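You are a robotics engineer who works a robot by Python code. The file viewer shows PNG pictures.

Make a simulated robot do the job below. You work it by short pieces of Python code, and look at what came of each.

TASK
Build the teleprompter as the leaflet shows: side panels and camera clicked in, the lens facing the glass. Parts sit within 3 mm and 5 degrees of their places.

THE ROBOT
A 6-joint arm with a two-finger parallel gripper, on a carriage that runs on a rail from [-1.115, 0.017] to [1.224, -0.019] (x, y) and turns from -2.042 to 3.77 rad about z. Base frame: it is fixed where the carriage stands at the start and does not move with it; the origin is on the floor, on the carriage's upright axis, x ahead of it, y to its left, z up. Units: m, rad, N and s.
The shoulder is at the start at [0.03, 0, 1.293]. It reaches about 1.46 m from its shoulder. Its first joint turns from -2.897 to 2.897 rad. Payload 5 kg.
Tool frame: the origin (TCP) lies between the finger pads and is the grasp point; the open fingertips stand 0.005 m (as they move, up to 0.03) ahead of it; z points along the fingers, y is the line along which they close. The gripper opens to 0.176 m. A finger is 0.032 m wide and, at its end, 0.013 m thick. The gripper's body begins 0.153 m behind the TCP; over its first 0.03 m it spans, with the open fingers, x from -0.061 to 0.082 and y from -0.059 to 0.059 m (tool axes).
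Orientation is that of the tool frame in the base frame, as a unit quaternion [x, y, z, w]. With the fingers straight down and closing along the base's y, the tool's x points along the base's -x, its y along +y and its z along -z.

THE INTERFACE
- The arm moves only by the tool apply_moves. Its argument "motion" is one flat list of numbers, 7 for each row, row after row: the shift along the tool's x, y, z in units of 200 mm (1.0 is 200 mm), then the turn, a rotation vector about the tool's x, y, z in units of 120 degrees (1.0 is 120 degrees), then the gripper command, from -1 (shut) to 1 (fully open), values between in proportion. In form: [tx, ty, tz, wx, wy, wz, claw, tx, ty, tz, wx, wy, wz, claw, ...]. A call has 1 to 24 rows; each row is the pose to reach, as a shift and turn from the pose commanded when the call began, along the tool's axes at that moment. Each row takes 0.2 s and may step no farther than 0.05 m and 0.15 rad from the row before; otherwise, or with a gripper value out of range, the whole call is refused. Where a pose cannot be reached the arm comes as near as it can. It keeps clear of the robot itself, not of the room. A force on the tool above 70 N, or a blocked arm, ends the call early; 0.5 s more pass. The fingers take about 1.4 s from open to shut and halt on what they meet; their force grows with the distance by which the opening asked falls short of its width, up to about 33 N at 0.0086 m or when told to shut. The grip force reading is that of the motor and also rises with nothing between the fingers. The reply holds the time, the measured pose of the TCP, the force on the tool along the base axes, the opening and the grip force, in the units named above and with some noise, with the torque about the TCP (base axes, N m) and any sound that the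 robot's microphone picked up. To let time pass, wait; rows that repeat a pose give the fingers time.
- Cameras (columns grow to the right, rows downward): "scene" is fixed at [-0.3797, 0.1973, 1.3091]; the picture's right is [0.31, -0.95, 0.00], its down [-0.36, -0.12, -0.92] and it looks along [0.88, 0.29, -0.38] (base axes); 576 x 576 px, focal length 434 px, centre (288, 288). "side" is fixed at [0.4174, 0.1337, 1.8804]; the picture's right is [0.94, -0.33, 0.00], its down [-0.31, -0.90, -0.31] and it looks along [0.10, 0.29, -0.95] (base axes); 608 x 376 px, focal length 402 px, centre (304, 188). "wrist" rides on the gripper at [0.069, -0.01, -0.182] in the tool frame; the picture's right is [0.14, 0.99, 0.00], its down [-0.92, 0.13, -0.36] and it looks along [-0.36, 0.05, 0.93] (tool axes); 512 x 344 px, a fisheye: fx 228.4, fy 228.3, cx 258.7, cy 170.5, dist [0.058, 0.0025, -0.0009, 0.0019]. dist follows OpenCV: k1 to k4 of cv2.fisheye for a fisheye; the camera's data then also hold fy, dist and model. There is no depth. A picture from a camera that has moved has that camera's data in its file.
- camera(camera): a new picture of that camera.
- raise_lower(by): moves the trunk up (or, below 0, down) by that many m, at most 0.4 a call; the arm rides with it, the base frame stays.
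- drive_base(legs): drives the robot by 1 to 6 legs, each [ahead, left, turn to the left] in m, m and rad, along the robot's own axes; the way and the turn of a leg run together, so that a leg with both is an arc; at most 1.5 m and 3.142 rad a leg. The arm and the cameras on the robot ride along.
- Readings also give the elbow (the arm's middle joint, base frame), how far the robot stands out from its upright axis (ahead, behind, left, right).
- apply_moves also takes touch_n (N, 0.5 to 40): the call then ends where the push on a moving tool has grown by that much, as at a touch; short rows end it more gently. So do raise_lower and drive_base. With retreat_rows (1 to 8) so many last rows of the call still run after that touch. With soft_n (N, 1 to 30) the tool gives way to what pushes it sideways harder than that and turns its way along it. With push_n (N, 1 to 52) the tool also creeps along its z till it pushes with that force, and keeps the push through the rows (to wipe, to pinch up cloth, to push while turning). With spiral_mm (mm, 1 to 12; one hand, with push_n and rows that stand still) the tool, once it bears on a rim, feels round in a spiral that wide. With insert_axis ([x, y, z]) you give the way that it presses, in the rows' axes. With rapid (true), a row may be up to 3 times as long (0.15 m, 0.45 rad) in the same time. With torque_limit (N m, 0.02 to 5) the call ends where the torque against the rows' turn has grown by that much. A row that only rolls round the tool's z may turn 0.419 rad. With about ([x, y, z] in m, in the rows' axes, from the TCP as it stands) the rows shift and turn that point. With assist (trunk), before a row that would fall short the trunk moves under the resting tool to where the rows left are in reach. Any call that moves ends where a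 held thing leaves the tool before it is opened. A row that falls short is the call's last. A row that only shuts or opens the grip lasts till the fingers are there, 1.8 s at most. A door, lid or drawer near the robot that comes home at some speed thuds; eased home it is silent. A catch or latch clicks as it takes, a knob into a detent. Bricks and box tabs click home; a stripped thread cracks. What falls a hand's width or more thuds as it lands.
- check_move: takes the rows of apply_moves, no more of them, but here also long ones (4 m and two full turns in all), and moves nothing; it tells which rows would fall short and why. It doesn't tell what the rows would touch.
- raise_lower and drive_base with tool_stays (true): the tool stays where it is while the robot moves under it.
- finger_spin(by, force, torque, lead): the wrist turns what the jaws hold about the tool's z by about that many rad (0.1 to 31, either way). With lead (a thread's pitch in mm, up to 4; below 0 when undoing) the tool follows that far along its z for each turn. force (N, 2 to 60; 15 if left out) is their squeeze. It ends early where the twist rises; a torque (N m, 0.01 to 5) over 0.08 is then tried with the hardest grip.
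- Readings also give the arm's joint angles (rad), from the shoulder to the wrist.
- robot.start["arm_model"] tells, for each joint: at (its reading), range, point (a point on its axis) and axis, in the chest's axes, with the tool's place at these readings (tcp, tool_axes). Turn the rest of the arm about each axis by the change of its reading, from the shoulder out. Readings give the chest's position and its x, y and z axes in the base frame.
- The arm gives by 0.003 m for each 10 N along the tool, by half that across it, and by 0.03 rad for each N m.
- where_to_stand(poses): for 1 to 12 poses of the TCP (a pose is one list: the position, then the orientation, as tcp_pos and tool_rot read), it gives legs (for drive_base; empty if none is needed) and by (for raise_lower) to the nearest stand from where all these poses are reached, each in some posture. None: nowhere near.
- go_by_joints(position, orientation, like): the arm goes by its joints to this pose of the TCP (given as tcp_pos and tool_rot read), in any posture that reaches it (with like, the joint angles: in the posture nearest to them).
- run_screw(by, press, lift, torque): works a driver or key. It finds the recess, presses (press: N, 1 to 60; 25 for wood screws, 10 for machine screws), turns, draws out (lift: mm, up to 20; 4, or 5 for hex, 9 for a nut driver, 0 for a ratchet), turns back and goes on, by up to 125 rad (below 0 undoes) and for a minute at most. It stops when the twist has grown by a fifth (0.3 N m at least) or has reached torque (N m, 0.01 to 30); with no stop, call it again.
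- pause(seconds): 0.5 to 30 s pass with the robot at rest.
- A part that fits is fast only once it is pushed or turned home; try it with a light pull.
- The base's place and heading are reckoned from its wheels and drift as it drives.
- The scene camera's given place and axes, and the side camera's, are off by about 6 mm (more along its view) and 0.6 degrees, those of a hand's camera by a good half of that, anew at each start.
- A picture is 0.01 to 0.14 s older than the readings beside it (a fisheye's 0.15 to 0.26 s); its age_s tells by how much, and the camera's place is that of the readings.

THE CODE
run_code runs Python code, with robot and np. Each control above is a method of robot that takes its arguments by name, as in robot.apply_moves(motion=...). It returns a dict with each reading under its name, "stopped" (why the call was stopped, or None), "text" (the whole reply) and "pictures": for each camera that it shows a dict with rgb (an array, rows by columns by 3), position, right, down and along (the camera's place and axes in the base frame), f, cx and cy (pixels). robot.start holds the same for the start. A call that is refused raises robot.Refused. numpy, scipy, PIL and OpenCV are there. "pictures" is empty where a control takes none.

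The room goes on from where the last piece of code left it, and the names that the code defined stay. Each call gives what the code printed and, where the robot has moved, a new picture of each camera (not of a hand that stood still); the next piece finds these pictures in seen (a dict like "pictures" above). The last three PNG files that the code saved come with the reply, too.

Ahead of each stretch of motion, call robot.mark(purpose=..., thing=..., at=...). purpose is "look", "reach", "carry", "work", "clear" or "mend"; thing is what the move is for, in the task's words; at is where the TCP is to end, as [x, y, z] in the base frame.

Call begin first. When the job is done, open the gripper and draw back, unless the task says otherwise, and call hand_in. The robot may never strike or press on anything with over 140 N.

Request:
begin()

```text
The code runs in /workdir/runs/start0.
t: 0.0
tcp_pos: [0.6836, 0.0078, 1.1122]
tool_rot: [0.0, 1.0, 0.0, 0.0]
force: [0.0, -0.3, -1.2]
torque: [0.02, -0.02, -0.02]
grip_width: 0.176
gripper_force: 0.1
joint angles: [-0.012, 0.545, 0.0, 2.059, 0.0, 0.538, 0.012]
elbow: [0.4049, 0.0037, 1.8269]
trunk travel left (down, up): [-0.26, 0.09]
robot x, y, heading: [0.002, -0.0037, -0.004]
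stands out: [1.456, 1.347, 0.401, 0.247]
chest position: [-0.0, 0.0003, 1.2925]
chest axes: [[1.0, 0.0, 0.0], [0.0, 1.0, 0.0], [0.0, 0.0, 1.0]]
at 0 s; pictures: scene, wrist, side
```

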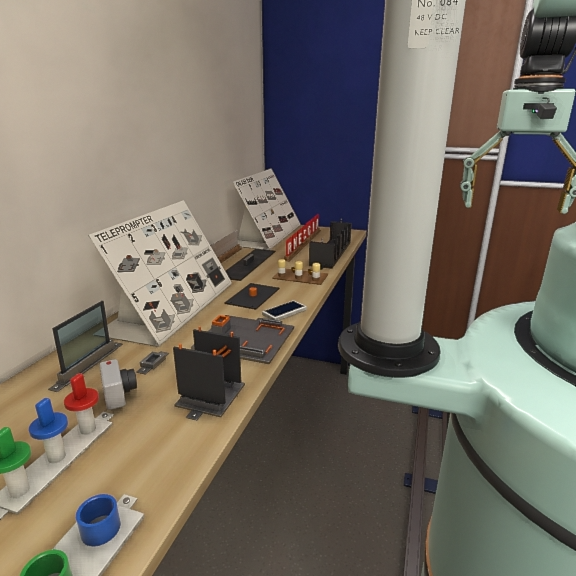

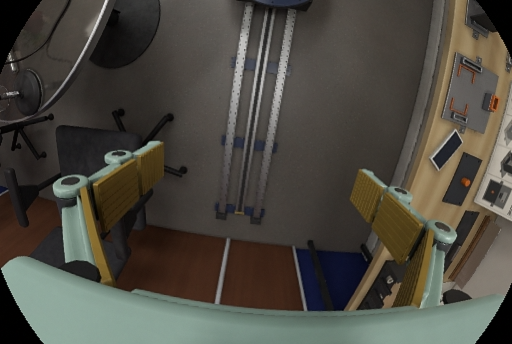

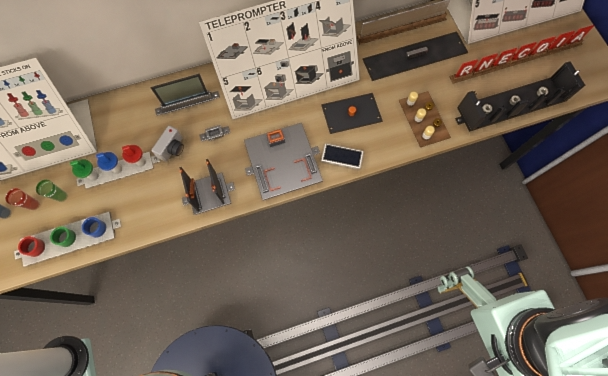

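```python
from PIL import Image
import cv2, json
print(robot.start.keys())
for k,v in robot.start['pictures'].items():
    print(k,{a:(b if a!='rgb' else b.shape) for a,b in v.items()})
print(robot.start['arm_model'])
def crop(img,box,s,name):
    im=Image.fromarray(img).crop(box); im=im.resize((int(im.width*s),int(im.height*s)),Image.LANCZOS); im.save(name)
P=robot.start['pictures']
crop(P['side']['rgb'],(190,0,370,125),6,'a.png')
crop(P['scene']['rgb'],(80,190,245,350),6,'b.png')
crop(P['side']['rgb'],(135,60,395,230),5,'c.png')
```

```text
dict_keys(['stopped', 'text', 't', 'tcp_pos', 'tool_rot', 'force', 'torque', 'grip_width', 'gripper_force', 'joint angles', 'elbow', 'trunk travel left (down, up)', 'robot x, y, heading', 'stands out', 'chest position', 'chest axes', 'pictures', 'arm_model'])
scene {'position': array([-0.3797,  0.1973,  1.3091]), 'right': array([ 0.3113, -0.9503,  0.    ]), 'down': array([-0.3626, -0.1188, -0.9244]), 'along': array([ 0.8784,  0.2878, -0.3815]), 'f': 433.7, 'cx': 288.0, 'cy': 288.0, 'age_s': 0.111, 'rgb': (576, 576, 3)}
wrist {'position': array([ 0.6165, -0.0017,  1.2934]), 'right': array([-1.370e-01,  9.906e-01,  5.000e-04]), 'down': array([0.9236, 0.1276, 0.3617]), 'along': array([ 0.3582,  0.05  , -0.9323]), 'f': 228.4, 'cx': 258.7, 'cy': 170.5, 'fy': 228.3, 'dist': array([ 0.058 ,  0.0025, -0.0009,  0.0019]), 'model': 'fisheye', 'age_s': 0.201, 'rgb': (344, 512, 3)}
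side {'position': array([0.4174, 0.1337, 1.8804]), 'right': array([ 0.944 , -0.3298,  0.    ]), 'down': array([-0.3135, -0.8973, -0.3106]), 'along': array([ 0.1025,  0.2932, -0.9505]), 'f': 401.5, 'cx': 304.0, 'cy': 188.0, 'age_s': 0.096, 'rgb': (376, 608, 3)}
{'at': [-0.01274, 0.54454, 0.0, 2.05914, -0.00017, 0.53809, 0.01274], 'range': [[-2.86234, 2.86234], [-1.46608, 2.05949], [0.0, 0.0], [0.03491, 2.56563], [-2.86234, 2.86234], [-2.00713, 2.00713], [-3.00197, 3.00197]], 'point': [[0.03, 0.0, -0.178], [0.03, 0.0, 0.0], [0.131, 0.0013, 0.1667], [0.405, 0.0048, 0.5323], [0.5208, 0.0062, 0.4261], [0.6846, 0.0083, 0.1514], [0.6846, 0.0083, 0.0814]], 'axis': [[0.0, 0.0, -1.0], [-0.0127, 0.9999, 0.0], [0.0, 0.0, 0.0], [-0.0127, 0.9999, 0.0], [0.5123, 0.0065, -0.8588], [-0.0128, 0.9999, -0.0001], [0.0, -0.0001, -1.0]], 'slides': [False, False, False, False, False, False, False], 'tcp': [0.6846, 0.0083, -0.1816], 'tool_axes': [[-1.0, -0.0001, 0.0], [-0.0001, 1.0, -0.0001], [0.0, -0.0001, -1.0]]}
at 0 s; pictures: a.png, b.png, c.png
```

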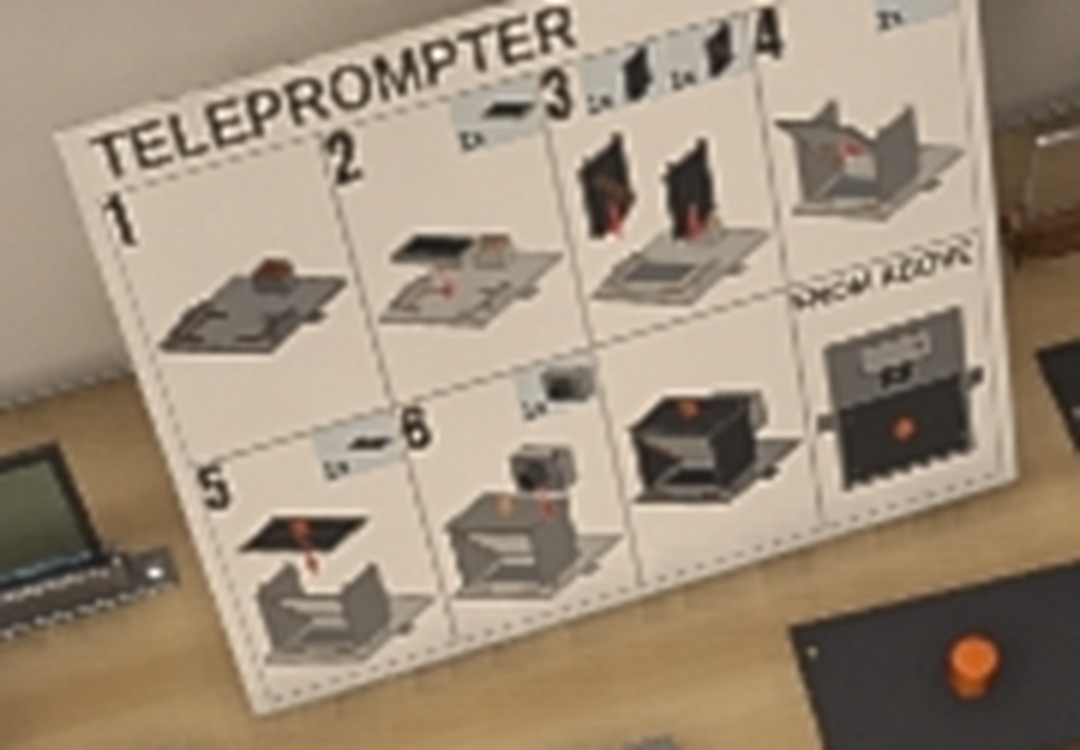

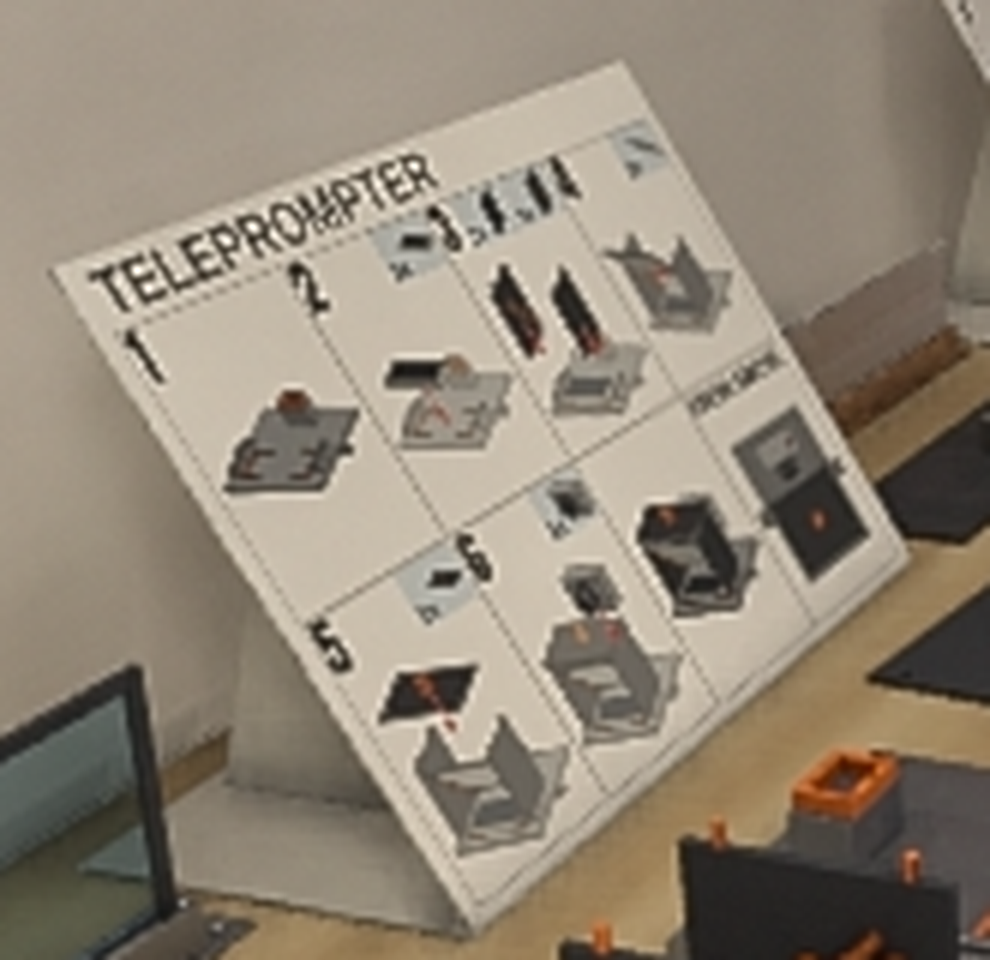

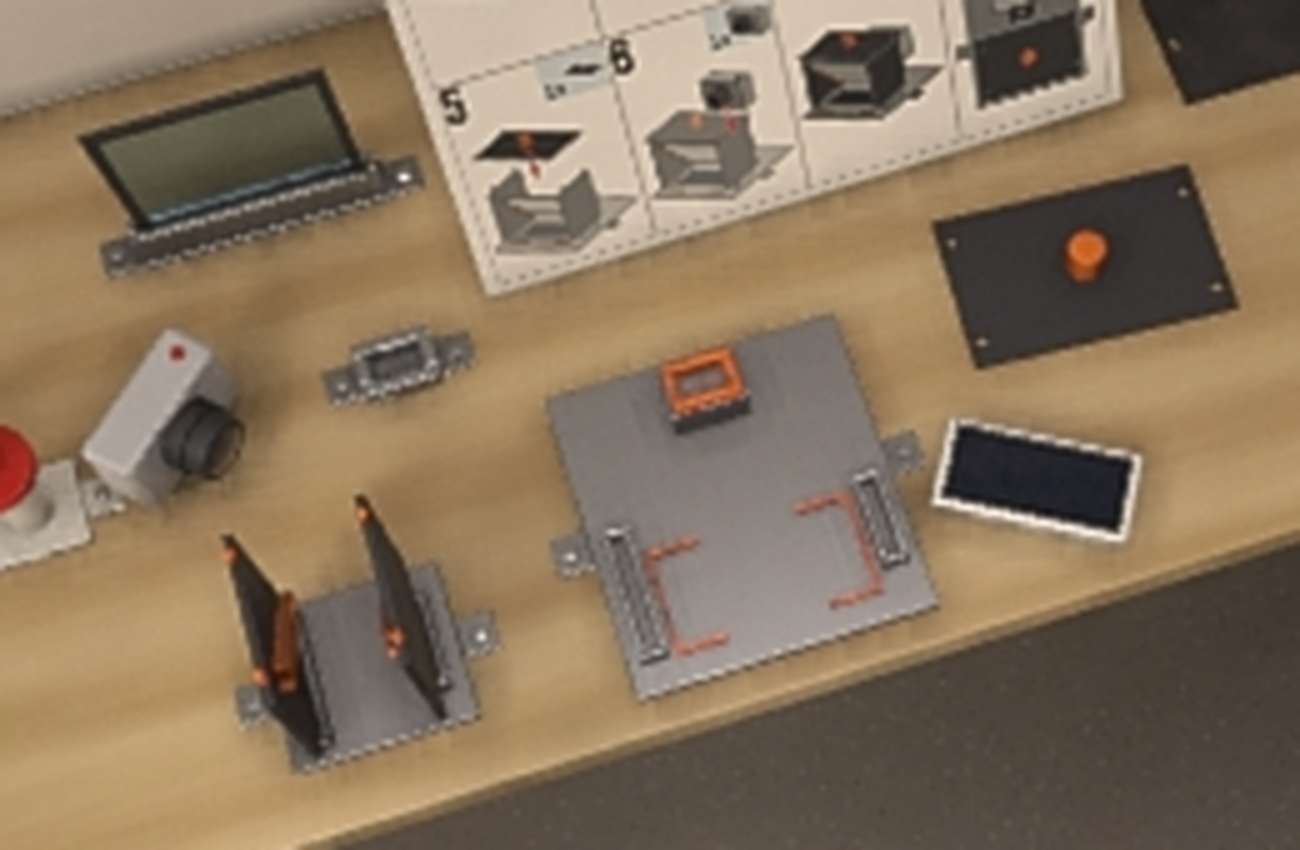

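```python
from scipy.spatial.transform import Rotation as R, Slerp
def avg(cam,n=8):
    ps=[robot.camera(camera=cam)['pictures'][cam] for _ in range(n)]
    p=dict(ps[-1]); p['rgb']=np.mean([q['rgb'].astype(float) for q in ps],0).round().astype(np.uint8); return p
S0=avg('side',10); C0=avg('scene',10); W0=avg('wrist',5)
def ray(p,u,v):
    if p.get('model')=='fisheye':
        x=(u-p['cx'])/p['f']; y=(v-p['cy'])/p['fy']; td=np.hypot(x,y); k=p['dist']; t=td
        for _ in range(20):
            t=t-(t*(1+k[0]*t**2+k[1]*t**4+k[2]*t**6+k[3]*t**8)-td)/(1+3*k[0]*t**2+5*k[1]*t**4+7*k[2]*t**6+9*k[3]*t**8)
        s=np.sin(t)/max(td,1e-9); d=x*s*p['right']+y*s*p['down']+np.cos(t)*p['along']
    else:
        d=(u-p['cx'])/p['f']*p['right']+(v-p['cy'])/p['f']*p['down']+p['along']
    return d/np.linalg.norm(d)
def proj(p,X):
    X=np.asarray(X,float); d=X-p['position']; x=d@p['right']; y=d@p['down']; z=d@p['along']
    if p.get('model')=='fisheye':
        r=np.hypot(x,y); t=np.arctan2(r,z); k=p['dist']; td=t*(1+k[0]*t**2+k[1]*t**4+k[2]*t**6+k[3]*t**8)
        return np.stack([p['cx']+p['f']*td*x/np.maximum(r,1e-12),p['cy']+p['fy']*td*y/np.maximum(r,1e-12)],-1)
    return np.stack([p['cx']+p['f']*x/z,p['cy']+p['f']*y/z],-1)
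def onz(p,u,v,z):
    d=ray(p,u,v); return p['position']+d*(z-p['position'][2])/d[2]
def tri(*obs):
    A=np.zeros((3,3)); b=np.zeros(3)
    for p,u,v in obs:
        d=ray(p,u,v); M=np.eye(3)-np.outer(d,d); A+=M; b+=M@p['position']
    X=np.linalg.solve(A,b)
    return X,[np.round(proj(p,X)-[u,v],1) for p,u,v in obs]
from PIL import ImageDraw
def zoom(p,box,s,name,pts=None,gamma=1.0,step=10):
    img=p['rgb'] if isinstance(p,dict) else p
    if gamma!=1: img=(255*(img/255.)**gamma).astype(np.uint8)
    im=Image.fromarray(img).crop(box); im=im.resize((int(im.width*s),int(im.height*s)),Image.BICUBIC)
    d=ImageDraw.Draw(im)
    for u in range((box[0]//step+1)*step,box[2],step):
        x=(u-box[0])*s; d.line([(x,0),(x,8)],fill=(255,255,0)); d.text((x+2,8),str(u),fill=(255,255,0))
    for v in range((box[1]//step+1)*step,box[3],step):
        y=(v-box[1])*s; d.line([(0,y),(8,y)],fill=(255,255,0)); d.text((10,y-5),str(v),fill=(255,255,0))
    if pts is not None:
        for q in pts:
            x=(q[0]-box[0])*s; y=(q[1]-box[1])*s; d.line([(x-4,y),(x+4,y)],fill=(0,255,0)); d.line([(x,y-4),(x,y+4)],fill=(0,255,0))
    im.save(name)
zoom(C0,(160,270,320,430),7,'a.png',gamma=0.7)
zoom(C0,(35,290,185,430),7,'b.png',gamma=0.7)
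zoom(S0,(140,110,340,220),7,'c.png',gamma=0.7)
```

```text
at 0 s; pictures: a.png, b.png, c.png
```

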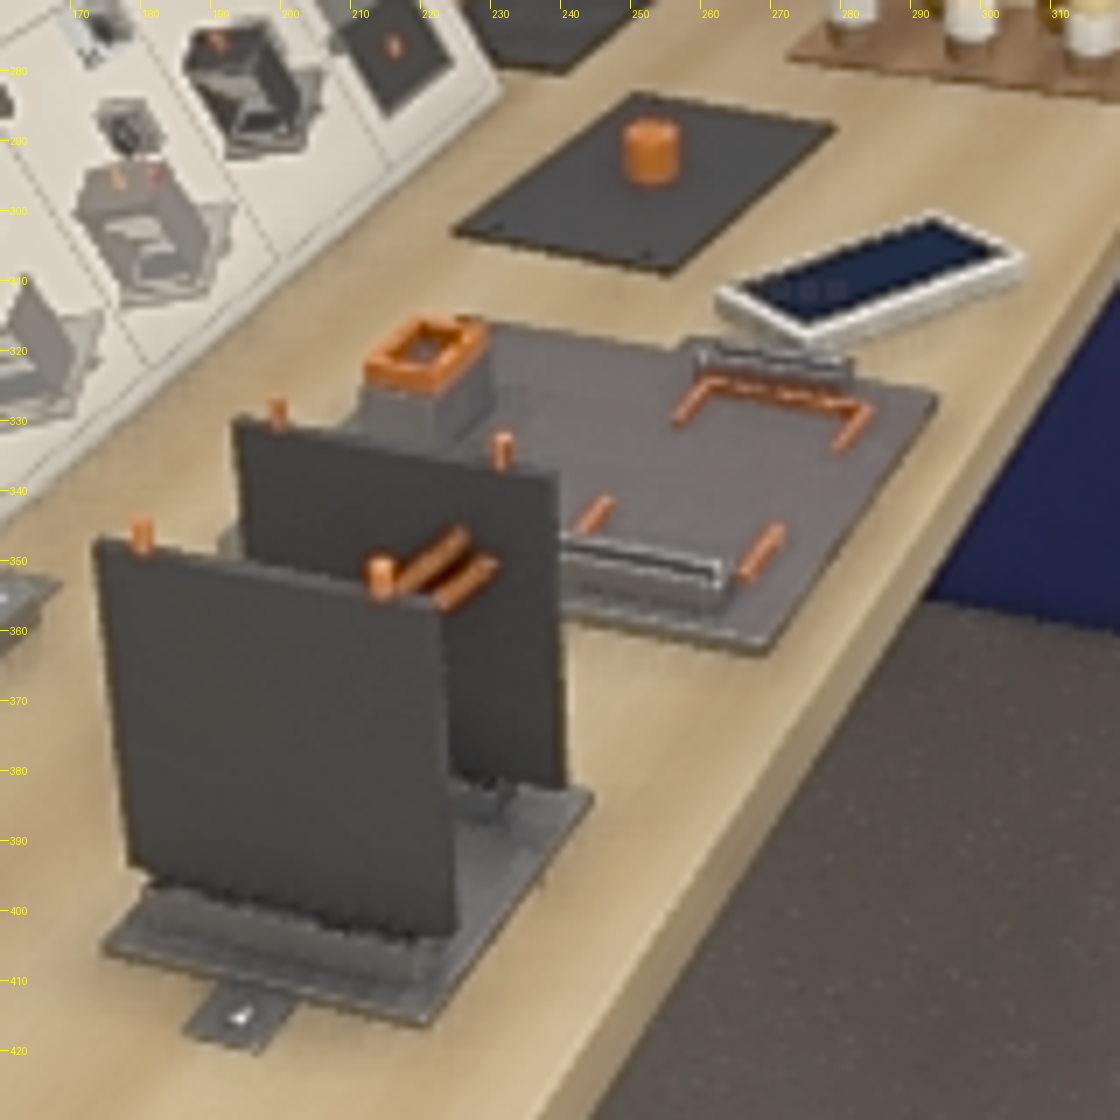

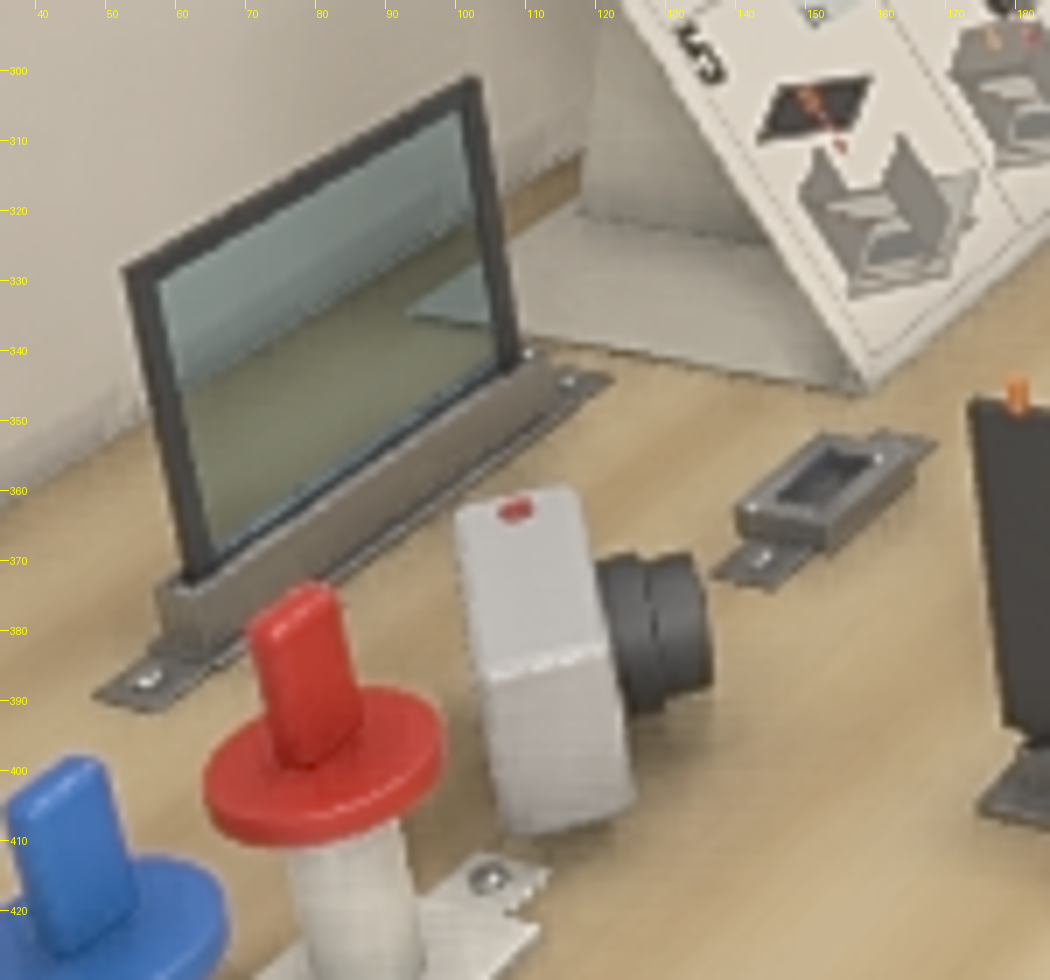

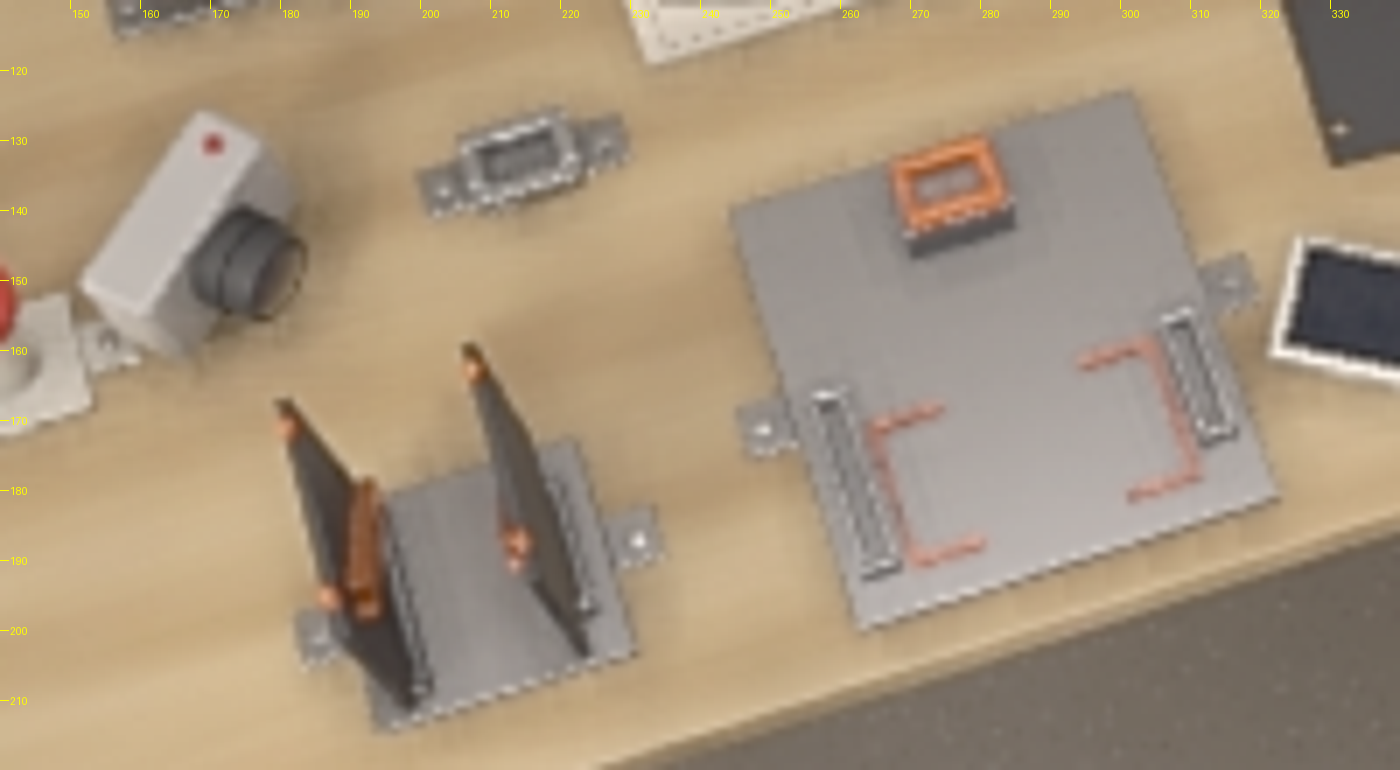

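```python
def A(x,y): return (C0,160+x/7,270+y/7)
def B(x,y): return (C0,35+x/7,290+y/7)
def Cc(x,y): return (S0,140+x/7,110+y/7)
def c0(x,y): return (S0,135+x/5,60+y/5)
pairs={
'base near-left':(A(768,648),Cc(860,630)),
'base near-right':(A(940,397),Cc(1280,497)),
'base far-right':(A(460,318),Cc(1130,90)),
'pinL far':(A(143,522),Cc(287,425)),
'pinL near':(A(382,562),Cc(328,597)),
'pinR far':(A(278,402),Cc(472,368)),
'pinR near':(A(503,435),Cc(513,540)),
'rack near-left':(A(428,1020),Cc(378,730)),
'rack near-right':(A(594,793),Cc(637,652)),
'rack screwL':(A(241,1016),Cc(320,635)),
'lid knob':(A(652,130),c0(1086,247)),
'lid nl':(A(670,273),c0(980,367)),
'lid fl':(A(452,233),c0(935,222)),
'lid fr':(A(635,92),c0(1187,165)),
'lid nr':(A(838,126),c0(1238,306)),
'phone fl':(A(715,292),c0(953,418)),
'phone nl':(A(805,335),c0(932,505)),
'phone nr':(A(1028,257),c0(1126,543)),
'phone fr':(A(935,212),c0(1143,455)),
'cam button':(B(515,510),Cc(213,144)),
'cam top bl':(B(487,678),Cc(82,278)),
'cam top fl':(B(610,652),Cc(135,315)),
'cam top br':(B(455,510),Cc(203,108)),
'cam top fr':(B(575,487),Cc(260,145)),
'glass tl':(B(124,268),c0(80,137)),
'glass tr':(B(476,75),c0(322,70)),
'glass screwL':(B(150,681),c0(118,257)),
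'glass screwR':(B(568,381),c0(403,177)),
'sock screwL':(B(762,557),Cc(443,191)),
'shoe nl':(A(437,378),Cc(905,218)),
'shoe fl':(A(365,365),Cc(890,160)),
'shoe fr':(A(422,316),Cc(990,135)),
'shoe nr':(A(490,325),Cc(1007,193)),
}
for k,v in pairs.items():
    X,e=tri(*v); print(k,X.round(4),e)
zoom(S0,(195,0,365,125),8,'a.png',step=50)
zoom(C0,(85,195,240,350),8,'b.png',step=50)
```

```text
base near-left [0.4116 0.4901 0.7746] [array([4.2, 1.5]), array([-1.6, -3.1])]
base near-right [0.5943 0.488  0.7756] [array([3.9, 1.3]), array([-1.7, -3.4])]
base far-right [0.596  0.687  0.7766] [array([3.9, 1.6]), array([-2. , -3.3])]
pinL far [0.2321 0.5984 0.8988] [array([5.4, 2.2]), array([-2.5, -3.4])]
pinL near [0.2311 0.5272 0.9006] [array([5.5, 2.1]), array([-2.3, -3.5])]
pinR far [0.3037 0.5975 0.8994] [array([4.9, 2. ]), array([-2.3, -3.4])]
pinR near [0.3012 0.5254 0.9024] [array([5.1, 2. ]), array([-2.2, -3.5])]
rack near-left [0.2132 0.5145 0.7719] [array([4.8, 1.8]), array([-1.7, -2.9])]
rack near-right [0.322  0.5122 0.7729] [array([4.7, 1.7]), array([-1.8, -3.2])]
rack screwL [0.1999 0.5628 0.7709] [array([5.2, 2. ]), array([-2. , -3.1])]
lid knob [0.7536 0.6691 0.7974] [array([3.6, 1.4]), array([-1.9, -3.4])]
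lid nl [0.6704 0.6269 0.7717] [array([4.1, 1.5]), array([-2. , -3.6])]
lid fl [0.6785 0.7299 0.7713] [array([3.9, 1.6]), array([-2.1, -3.5])]
lid fr [0.8413 0.7136 0.776 ] [array([3.6, 1.4]), array([-2. , -3.6])]
lid nr [0.8339 0.611  0.7756] [array([3.5, 1.3]), array([-1.8, -3.4])]
phone fl [0.6414 0.596  0.7811] [array([4. , 1.5]), array([-1.9, -3.5])]
phone nl [0.6098 0.5463 0.7847] [array([4.2, 1.5]), array([-1.9, -3.6])]
phone nr [0.7096 0.4861 0.7831] [array([3.8, 1.2]), array([-1.7, -3.5])]
phone fr [0.7396 0.535  0.7834] [array([3.7, 1.3]), array([-1.8, -3.5])]
cam button [0.2197 0.7602 0.8341] [array([5.7, 2.4]), array([-2.8, -3.3])]
cam top bl [0.1553 0.7196 0.8298] [array([5.3, 2.2]), array([-2.4, -2.9])]
cam top fl [0.1729 0.6948 0.8319] [array([5., 2.]), array([-2.3, -2.8])]
cam top br [0.2186 0.7803 0.8305] [array([5.9, 2.5]), array([-2.9, -3.4])]
cam top fr [0.2377 0.7543 0.8323] [array([5.6, 2.3]), array([-2.7, -3.3])]
glass tl [0.2095 0.8731 0.8976] [array([6.3, 2.9]), array([-3.4, -3.6])]
glass tr [0.3504 0.8692 0.8989] [array([5.1, 2.4]), array([-2.9, -3.5])]
glass screwL [0.1877 0.8744 0.7715] [array([6.2, 2.5]), array([-3. , -3.3])]
glass screwR [0.3708 0.8704 0.7733] [array([5.3, 2.3]), array([-2.8, -3.6])]
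sock screwL [0.298  0.7413 0.7737] [array([5.3, 2.2]), array([-2.5, -3.4])]
shoe nl [0.4824 0.6414 0.8136] [array([3.5, 1.4]), array([-1.7, -2.8])]
shoe fl [0.4844 0.67   0.8129] [array([3.8, 1.6]), array([-1.9, -3. ])]
shoe fr [0.5276 0.6682 0.8123] [array([3.9, 1.6]), array([-1.9, -3.2])]
shoe nr [0.5259 0.6397 0.8138] [array([4. , 1.6]), array([-1.9, -3.2])]
at 0 s; pictures: a.png, b.png
```

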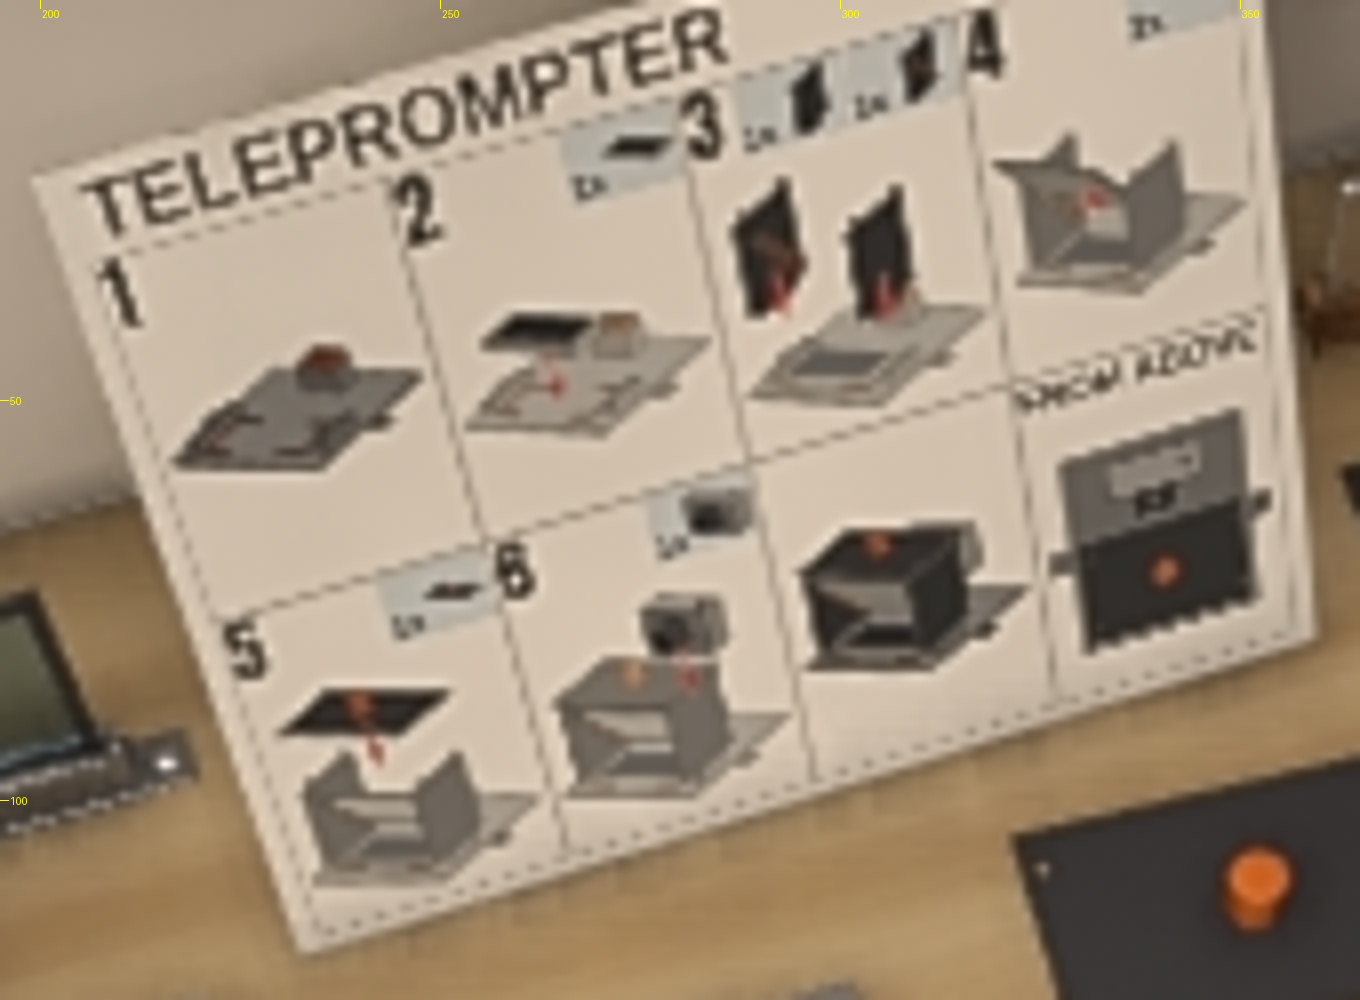

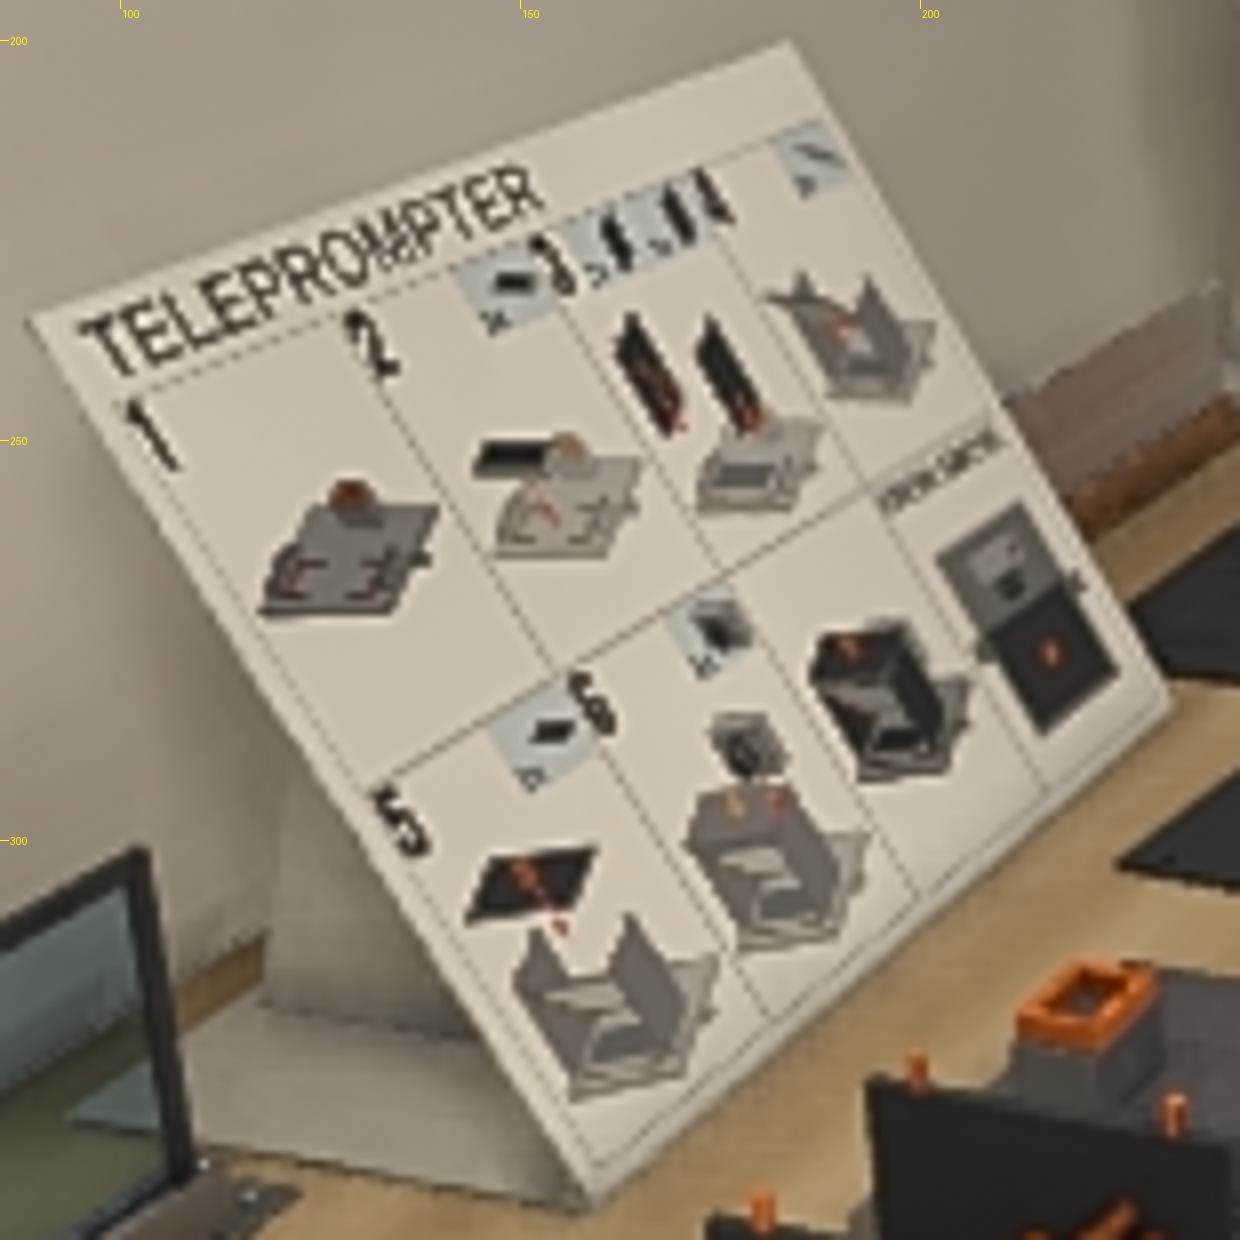

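```python
R0=R.from_quat([0,1,0,0])
def ori(yaw,tiltx=0):  # yaw about base z (deg), then a tilt about base x
    return R.from_euler('x',tiltx,degrees=True)*R.from_euler('z',yaw,degrees=True)*R0
print(tri((C0,388,345),(S0,55,372)))
poses={'phone':([0.675,0.54,0.78],ori(-31.5)),'tray':([0.503,0.54,0.785],ori(0)),
'pL':([0.231,0.562,0.875],ori(90)),'pR':([0.302,0.562,0.875],ori(90)),'pLup':([0.231,0.562,1.0],ori(90)),'sL':([0.43,0.54,0.875],ori(90)),'sR':([0.575,0.54,0.875],ori(90)),
'glass':([0.28,0.871,0.885],ori(0)),'glassin':([0.503,0.42,0.96],ori(0,45)),'glassin2':([0.503,0.51,0.87],ori(0,45)),'lid':([0.754,0.669,0.785],ori(0)),'cam':([0.196,0.737,0.81],ori(133)),'cam2':([0.504,0.655,0.85],ori(90))}
for k,(p,r) in poses.items():
    o=robot.where_to_stand(poses=[list(p)+list(r.as_quat())]); print(k,o['text'])
rs=[robot.camera(camera='wrist') for _ in range(6)]
print(rs[0].keys())
for r in rs: print(r.get('tcp_pos'),r.get('tool_rot'),r['pictures']['wrist']['position'],r['pictures']['wrist']['along'])
zoom(W0,(0,0,512,344),2.5,'a.png',step=50)
```

```text
(array([-0.0248158 ,  0.20645008,  1.11038764]), [array([13.1,  2.9]), array([-1.4, -6.7])])
phone legs: []
by: 0.0
tray legs: []
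by: 0.0
pL legs: []
by: 0.0
pR legs: []
by: 0.0
pLup legs: []
by: 0.0
sL legs: []
by: 0.0
sR legs: []
by: 0.0
glass legs: []
by: 0.0
glassin legs: []
by: 0.0
glassin2 legs: []
by: 0.0
lid legs: [[0.15, -0.0023, 0.0]]
by: 0.0
cam legs: []
by: 0.0
cam2 legs: []
by: 0.0
dict_keys(['stopped', 'text', 'taken', 'pictures'])
None None [ 0.6165 -0.0017  1.2934] [ 0.3582  0.05   -0.9323]
None None [ 0.6165 -0.0017  1.2934] [ 0.3582  0.05   -0.9323]
None None [ 0.6165 -0.0017  1.2934] [ 0.3582  0.05   -0.9323]
None None [ 0.6165 -0.0017  1.2934] [ 0.3582  0.05   -0.9323]
None None [ 0.6165 -0.0017  1.2934] [ 0.3582  0.05   -0.9323]
None None [ 0.6165 -0.0017  1.2934] [ 0.3582  0.05   -0.9323]
at 0 s; pictures: scene, wrist, side, a.png
```

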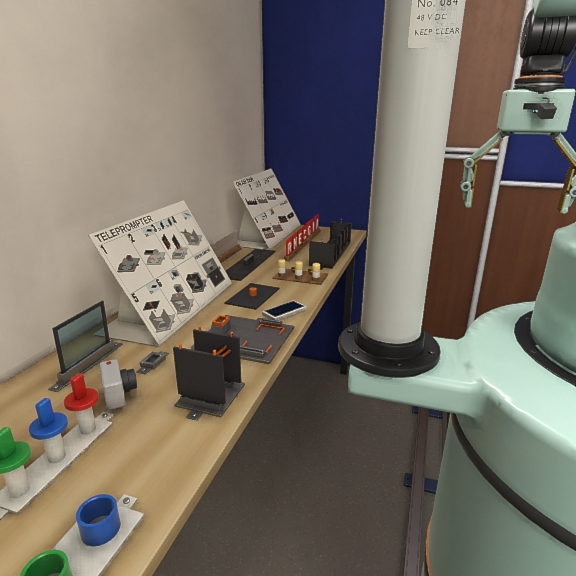

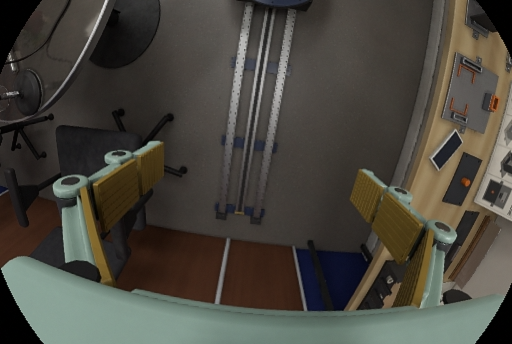

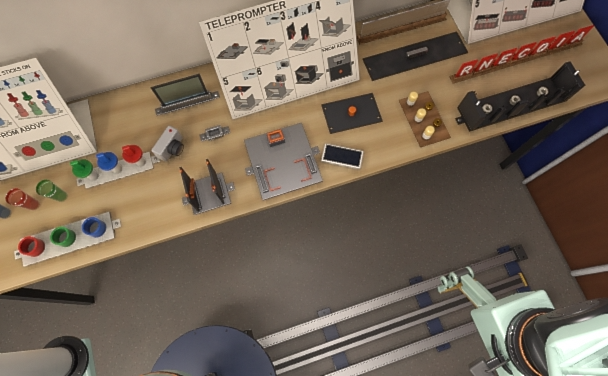

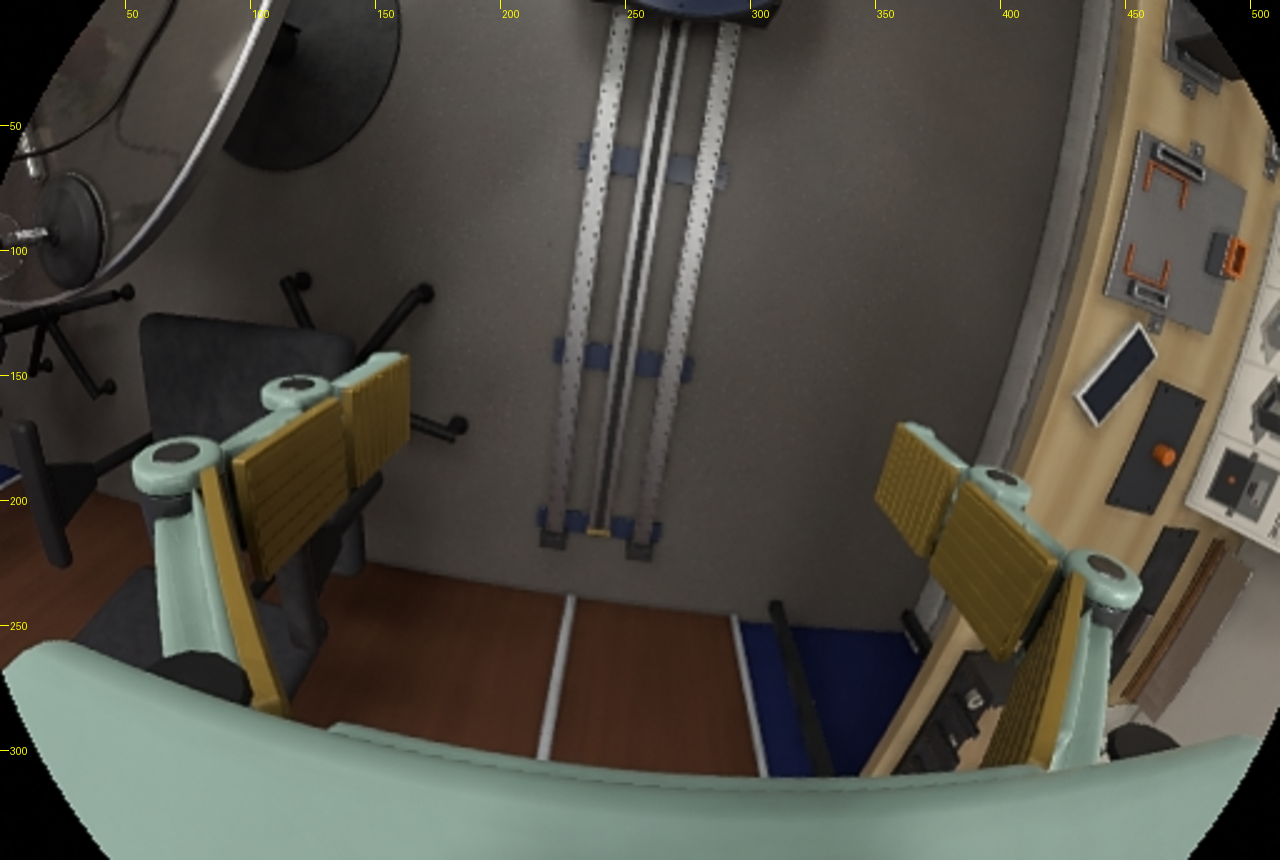

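```python
def camR(p): 
    M=np.stack([p['right'],p['down'],p['along']],1); return R.from_matrix(M)
MR=R0.inv()*camR(W0)               # given camera axes in tool frame
MP=np.array([0.0686,-0.0100,-0.1820])
def toolpose(p):
    r=camR(p)*MR.inv(); return p['position']-r.apply(MP), r
CMD=[toolpose(W0)[0],R0]; GR=[0.176]
print(CMD[0])
def claw(w): return float(np.clip(w/0.176*2-1,-1,1))
def rows_for(plist):
    p0,r0=CMD; m=[]
    for p,r,w in plist:
        m+=list(r0.inv().apply(np.asarray(p)-p0)/0.2)+list((r0.inv()*r).as_rotvec()/np.radians(120))+[claw(w)]
    return [float(x) for x in m]
def plan(wps,v=0.04,wv=0.12,blend=0.03,ease=True,endslow=1.0):
    # wps: list of (pos,rot,width); corners are rounded, speed eased
    P=[np.array(CMD[0])]+[np.array(w[0],float) for w in wps]; Rs=[CMD[1]]+[w[1] for w in wps]; G=[GR[0]]+[w[2] for w in wps]
    L=[max(np.linalg.norm(P[i+1]-P[i]),(Rs[i].inv()*Rs[i+1]).magnitude()*v/wv,1e-5) for i in range(len(wps))]
    S=np.r_[0,np.cumsum(L)]; sl=Slerp(S,R.concatenate(Rs)); P=np.array(P)
    def at(s):
        b=min(blend,s,S[-1]-s); ss=np.clip(s+np.linspace(-b,b,9),0,S[-1])
        return np.array([np.interp(ss,S,P[:,k]).mean() for k in range(3)]), sl(ss).mean(), float(np.interp(s,S,G))
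    n=1
    while True:
        i=np.arange(n)+0.5
        sp=np.minimum(1,np.minimum((i+0.3)/2.3,(n-i+0.2)/(2.7*endslow))) if ease else np.ones(n)
        if sp.sum()*v>=S[-1]: break
        n+=1
    ss=np.cumsum(sp)/sp.sum()*S[-1]
    return [at(min(s,S[-1])) for s in ss]
LOG=[]
def run(pl,hold=0,**kw):
    pl=list(pl)+[pl[-1]]*hold; o=None
    for i in range(0,len(pl),24):
        part=pl[i:i+24]
        o=robot.apply_moves(motion=rows_for(part),**kw)
        GR[0]=part[-1][2]
        if o['stopped']:
            print('STOPPED',o['stopped']); w=robot.camera(camera='wrist')['pictures']['wrist']; CMD[0],CMD[1]=toolpose(w); break
        CMD[0],CMD[1]=np.array(part[-1][0]),part[-1][1]
    LOG.append(o); return o
def rep(o):
    w=robot.camera(camera='wrist')['pictures']['wrist']; p,r=toolpose(w)
    print(o['text']); print('camTCP',p.round(4),'cmd',np.round(CMD[0],4),'rot err deg',np.degrees((r*CMD[1].inv()).as_rotvec()).round(2))
def chk(lst):
    print(robot.check_move(motion=rows_for([(p,r,0.1) for p,r in lst]))['text'])
chk([([0.675,0.54,0.95],ori(-31.5)),([0.675,0.54,0.79],ori(-31.5)),([0.754,0.669,0.95],ori(0)),([0.754,0.669,0.79],ori(0))])
chk([([0.675,0.54,0.95],ori(0)),([0.754,0.669,0.95],ori(85)),([0.754,0.669,0.79],ori(85))])
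chk([([0.5,0.54,1.0],ori(0)),([0.28,0.871,1.05],ori(0)),([0.28,0.871,0.89],ori(0)),([0.28,0.871,1.05],ori(0)),([0.503,0.42,0.98],ori(0,45)),([0.503,0.51,0.87],ori(0,45))])
```

```text
[0.6851 0.0083 1.1114]
every row is in reach
every row is in reach
every row is in reach
at 0 s; pictures: scene, wrist, side
```

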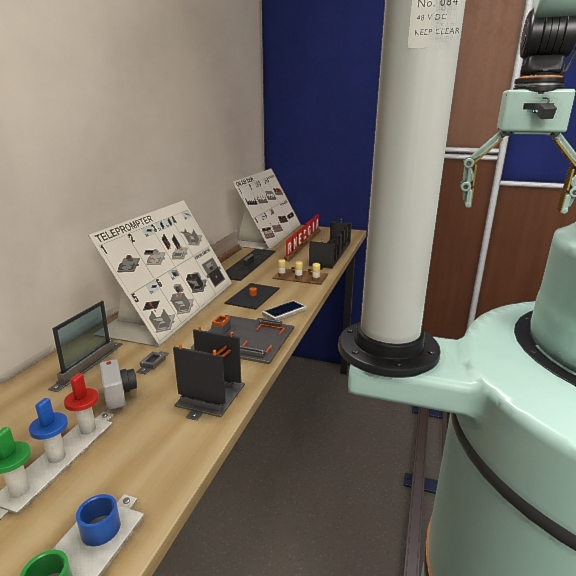

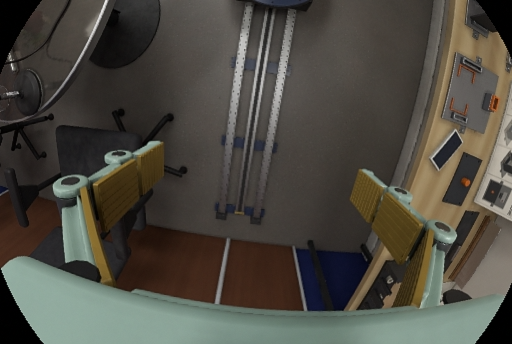

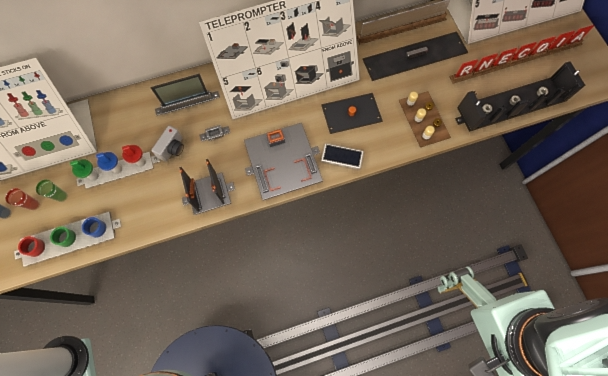

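```python
robot.mark(purpose='reach',thing='phone',at=[0.675,0.541,0.80])
o=run(plan([([0.72,0.27,0.98],ori(-16),0.125),([0.675,0.541,0.88],ori(-31.5),0.085)],v=0.045,blend=0.12))
rep(o)
W1=avg('wrist',8); S1=avg('side',4); C1=avg('scene',4)
zoom(W1,(0,0,512,344),3,'a.png',step=20)
```

```text
t: 4.1
tcp_pos: [0.6747, 0.5407, 0.8799]
tool_rot: [0.271, 0.963, 0.0, -0.002]
force: [1.0, 0.8, -0.3]
torque: [-0.04, 0.0, -0.01]
grip_width: 0.0851
gripper_force: 0.0
joint angles: [-0.698, 1.007, 0.0, 1.627, 0.005, 0.51, 1.241]
elbow: [0.47, 0.3689, 1.6061]
joints allow a turn about the tool's z of: [1.745, -4.189]
trunk travel left (down, up): [-0.26, 0.09]
robot x, y, heading: [0.002, -0.0037, -0.004]
stands out: [1.456, 1.347, 0.612, 0.247]
chest position: [-0.0, 0.0004, 1.2925]
chest axes: [[1.0, 0.0, 0.0], [0.0, 1.0, -0.0001], [0.0, 0.0001, 1.0]]
camTCP [0.6742 0.5413 0.8801] cmd [0.675 0.541 0.88 ] rot err deg [0.08 0.14 0.1 ]
at 4 s; pictures: scene, wrist, side, a.png
```

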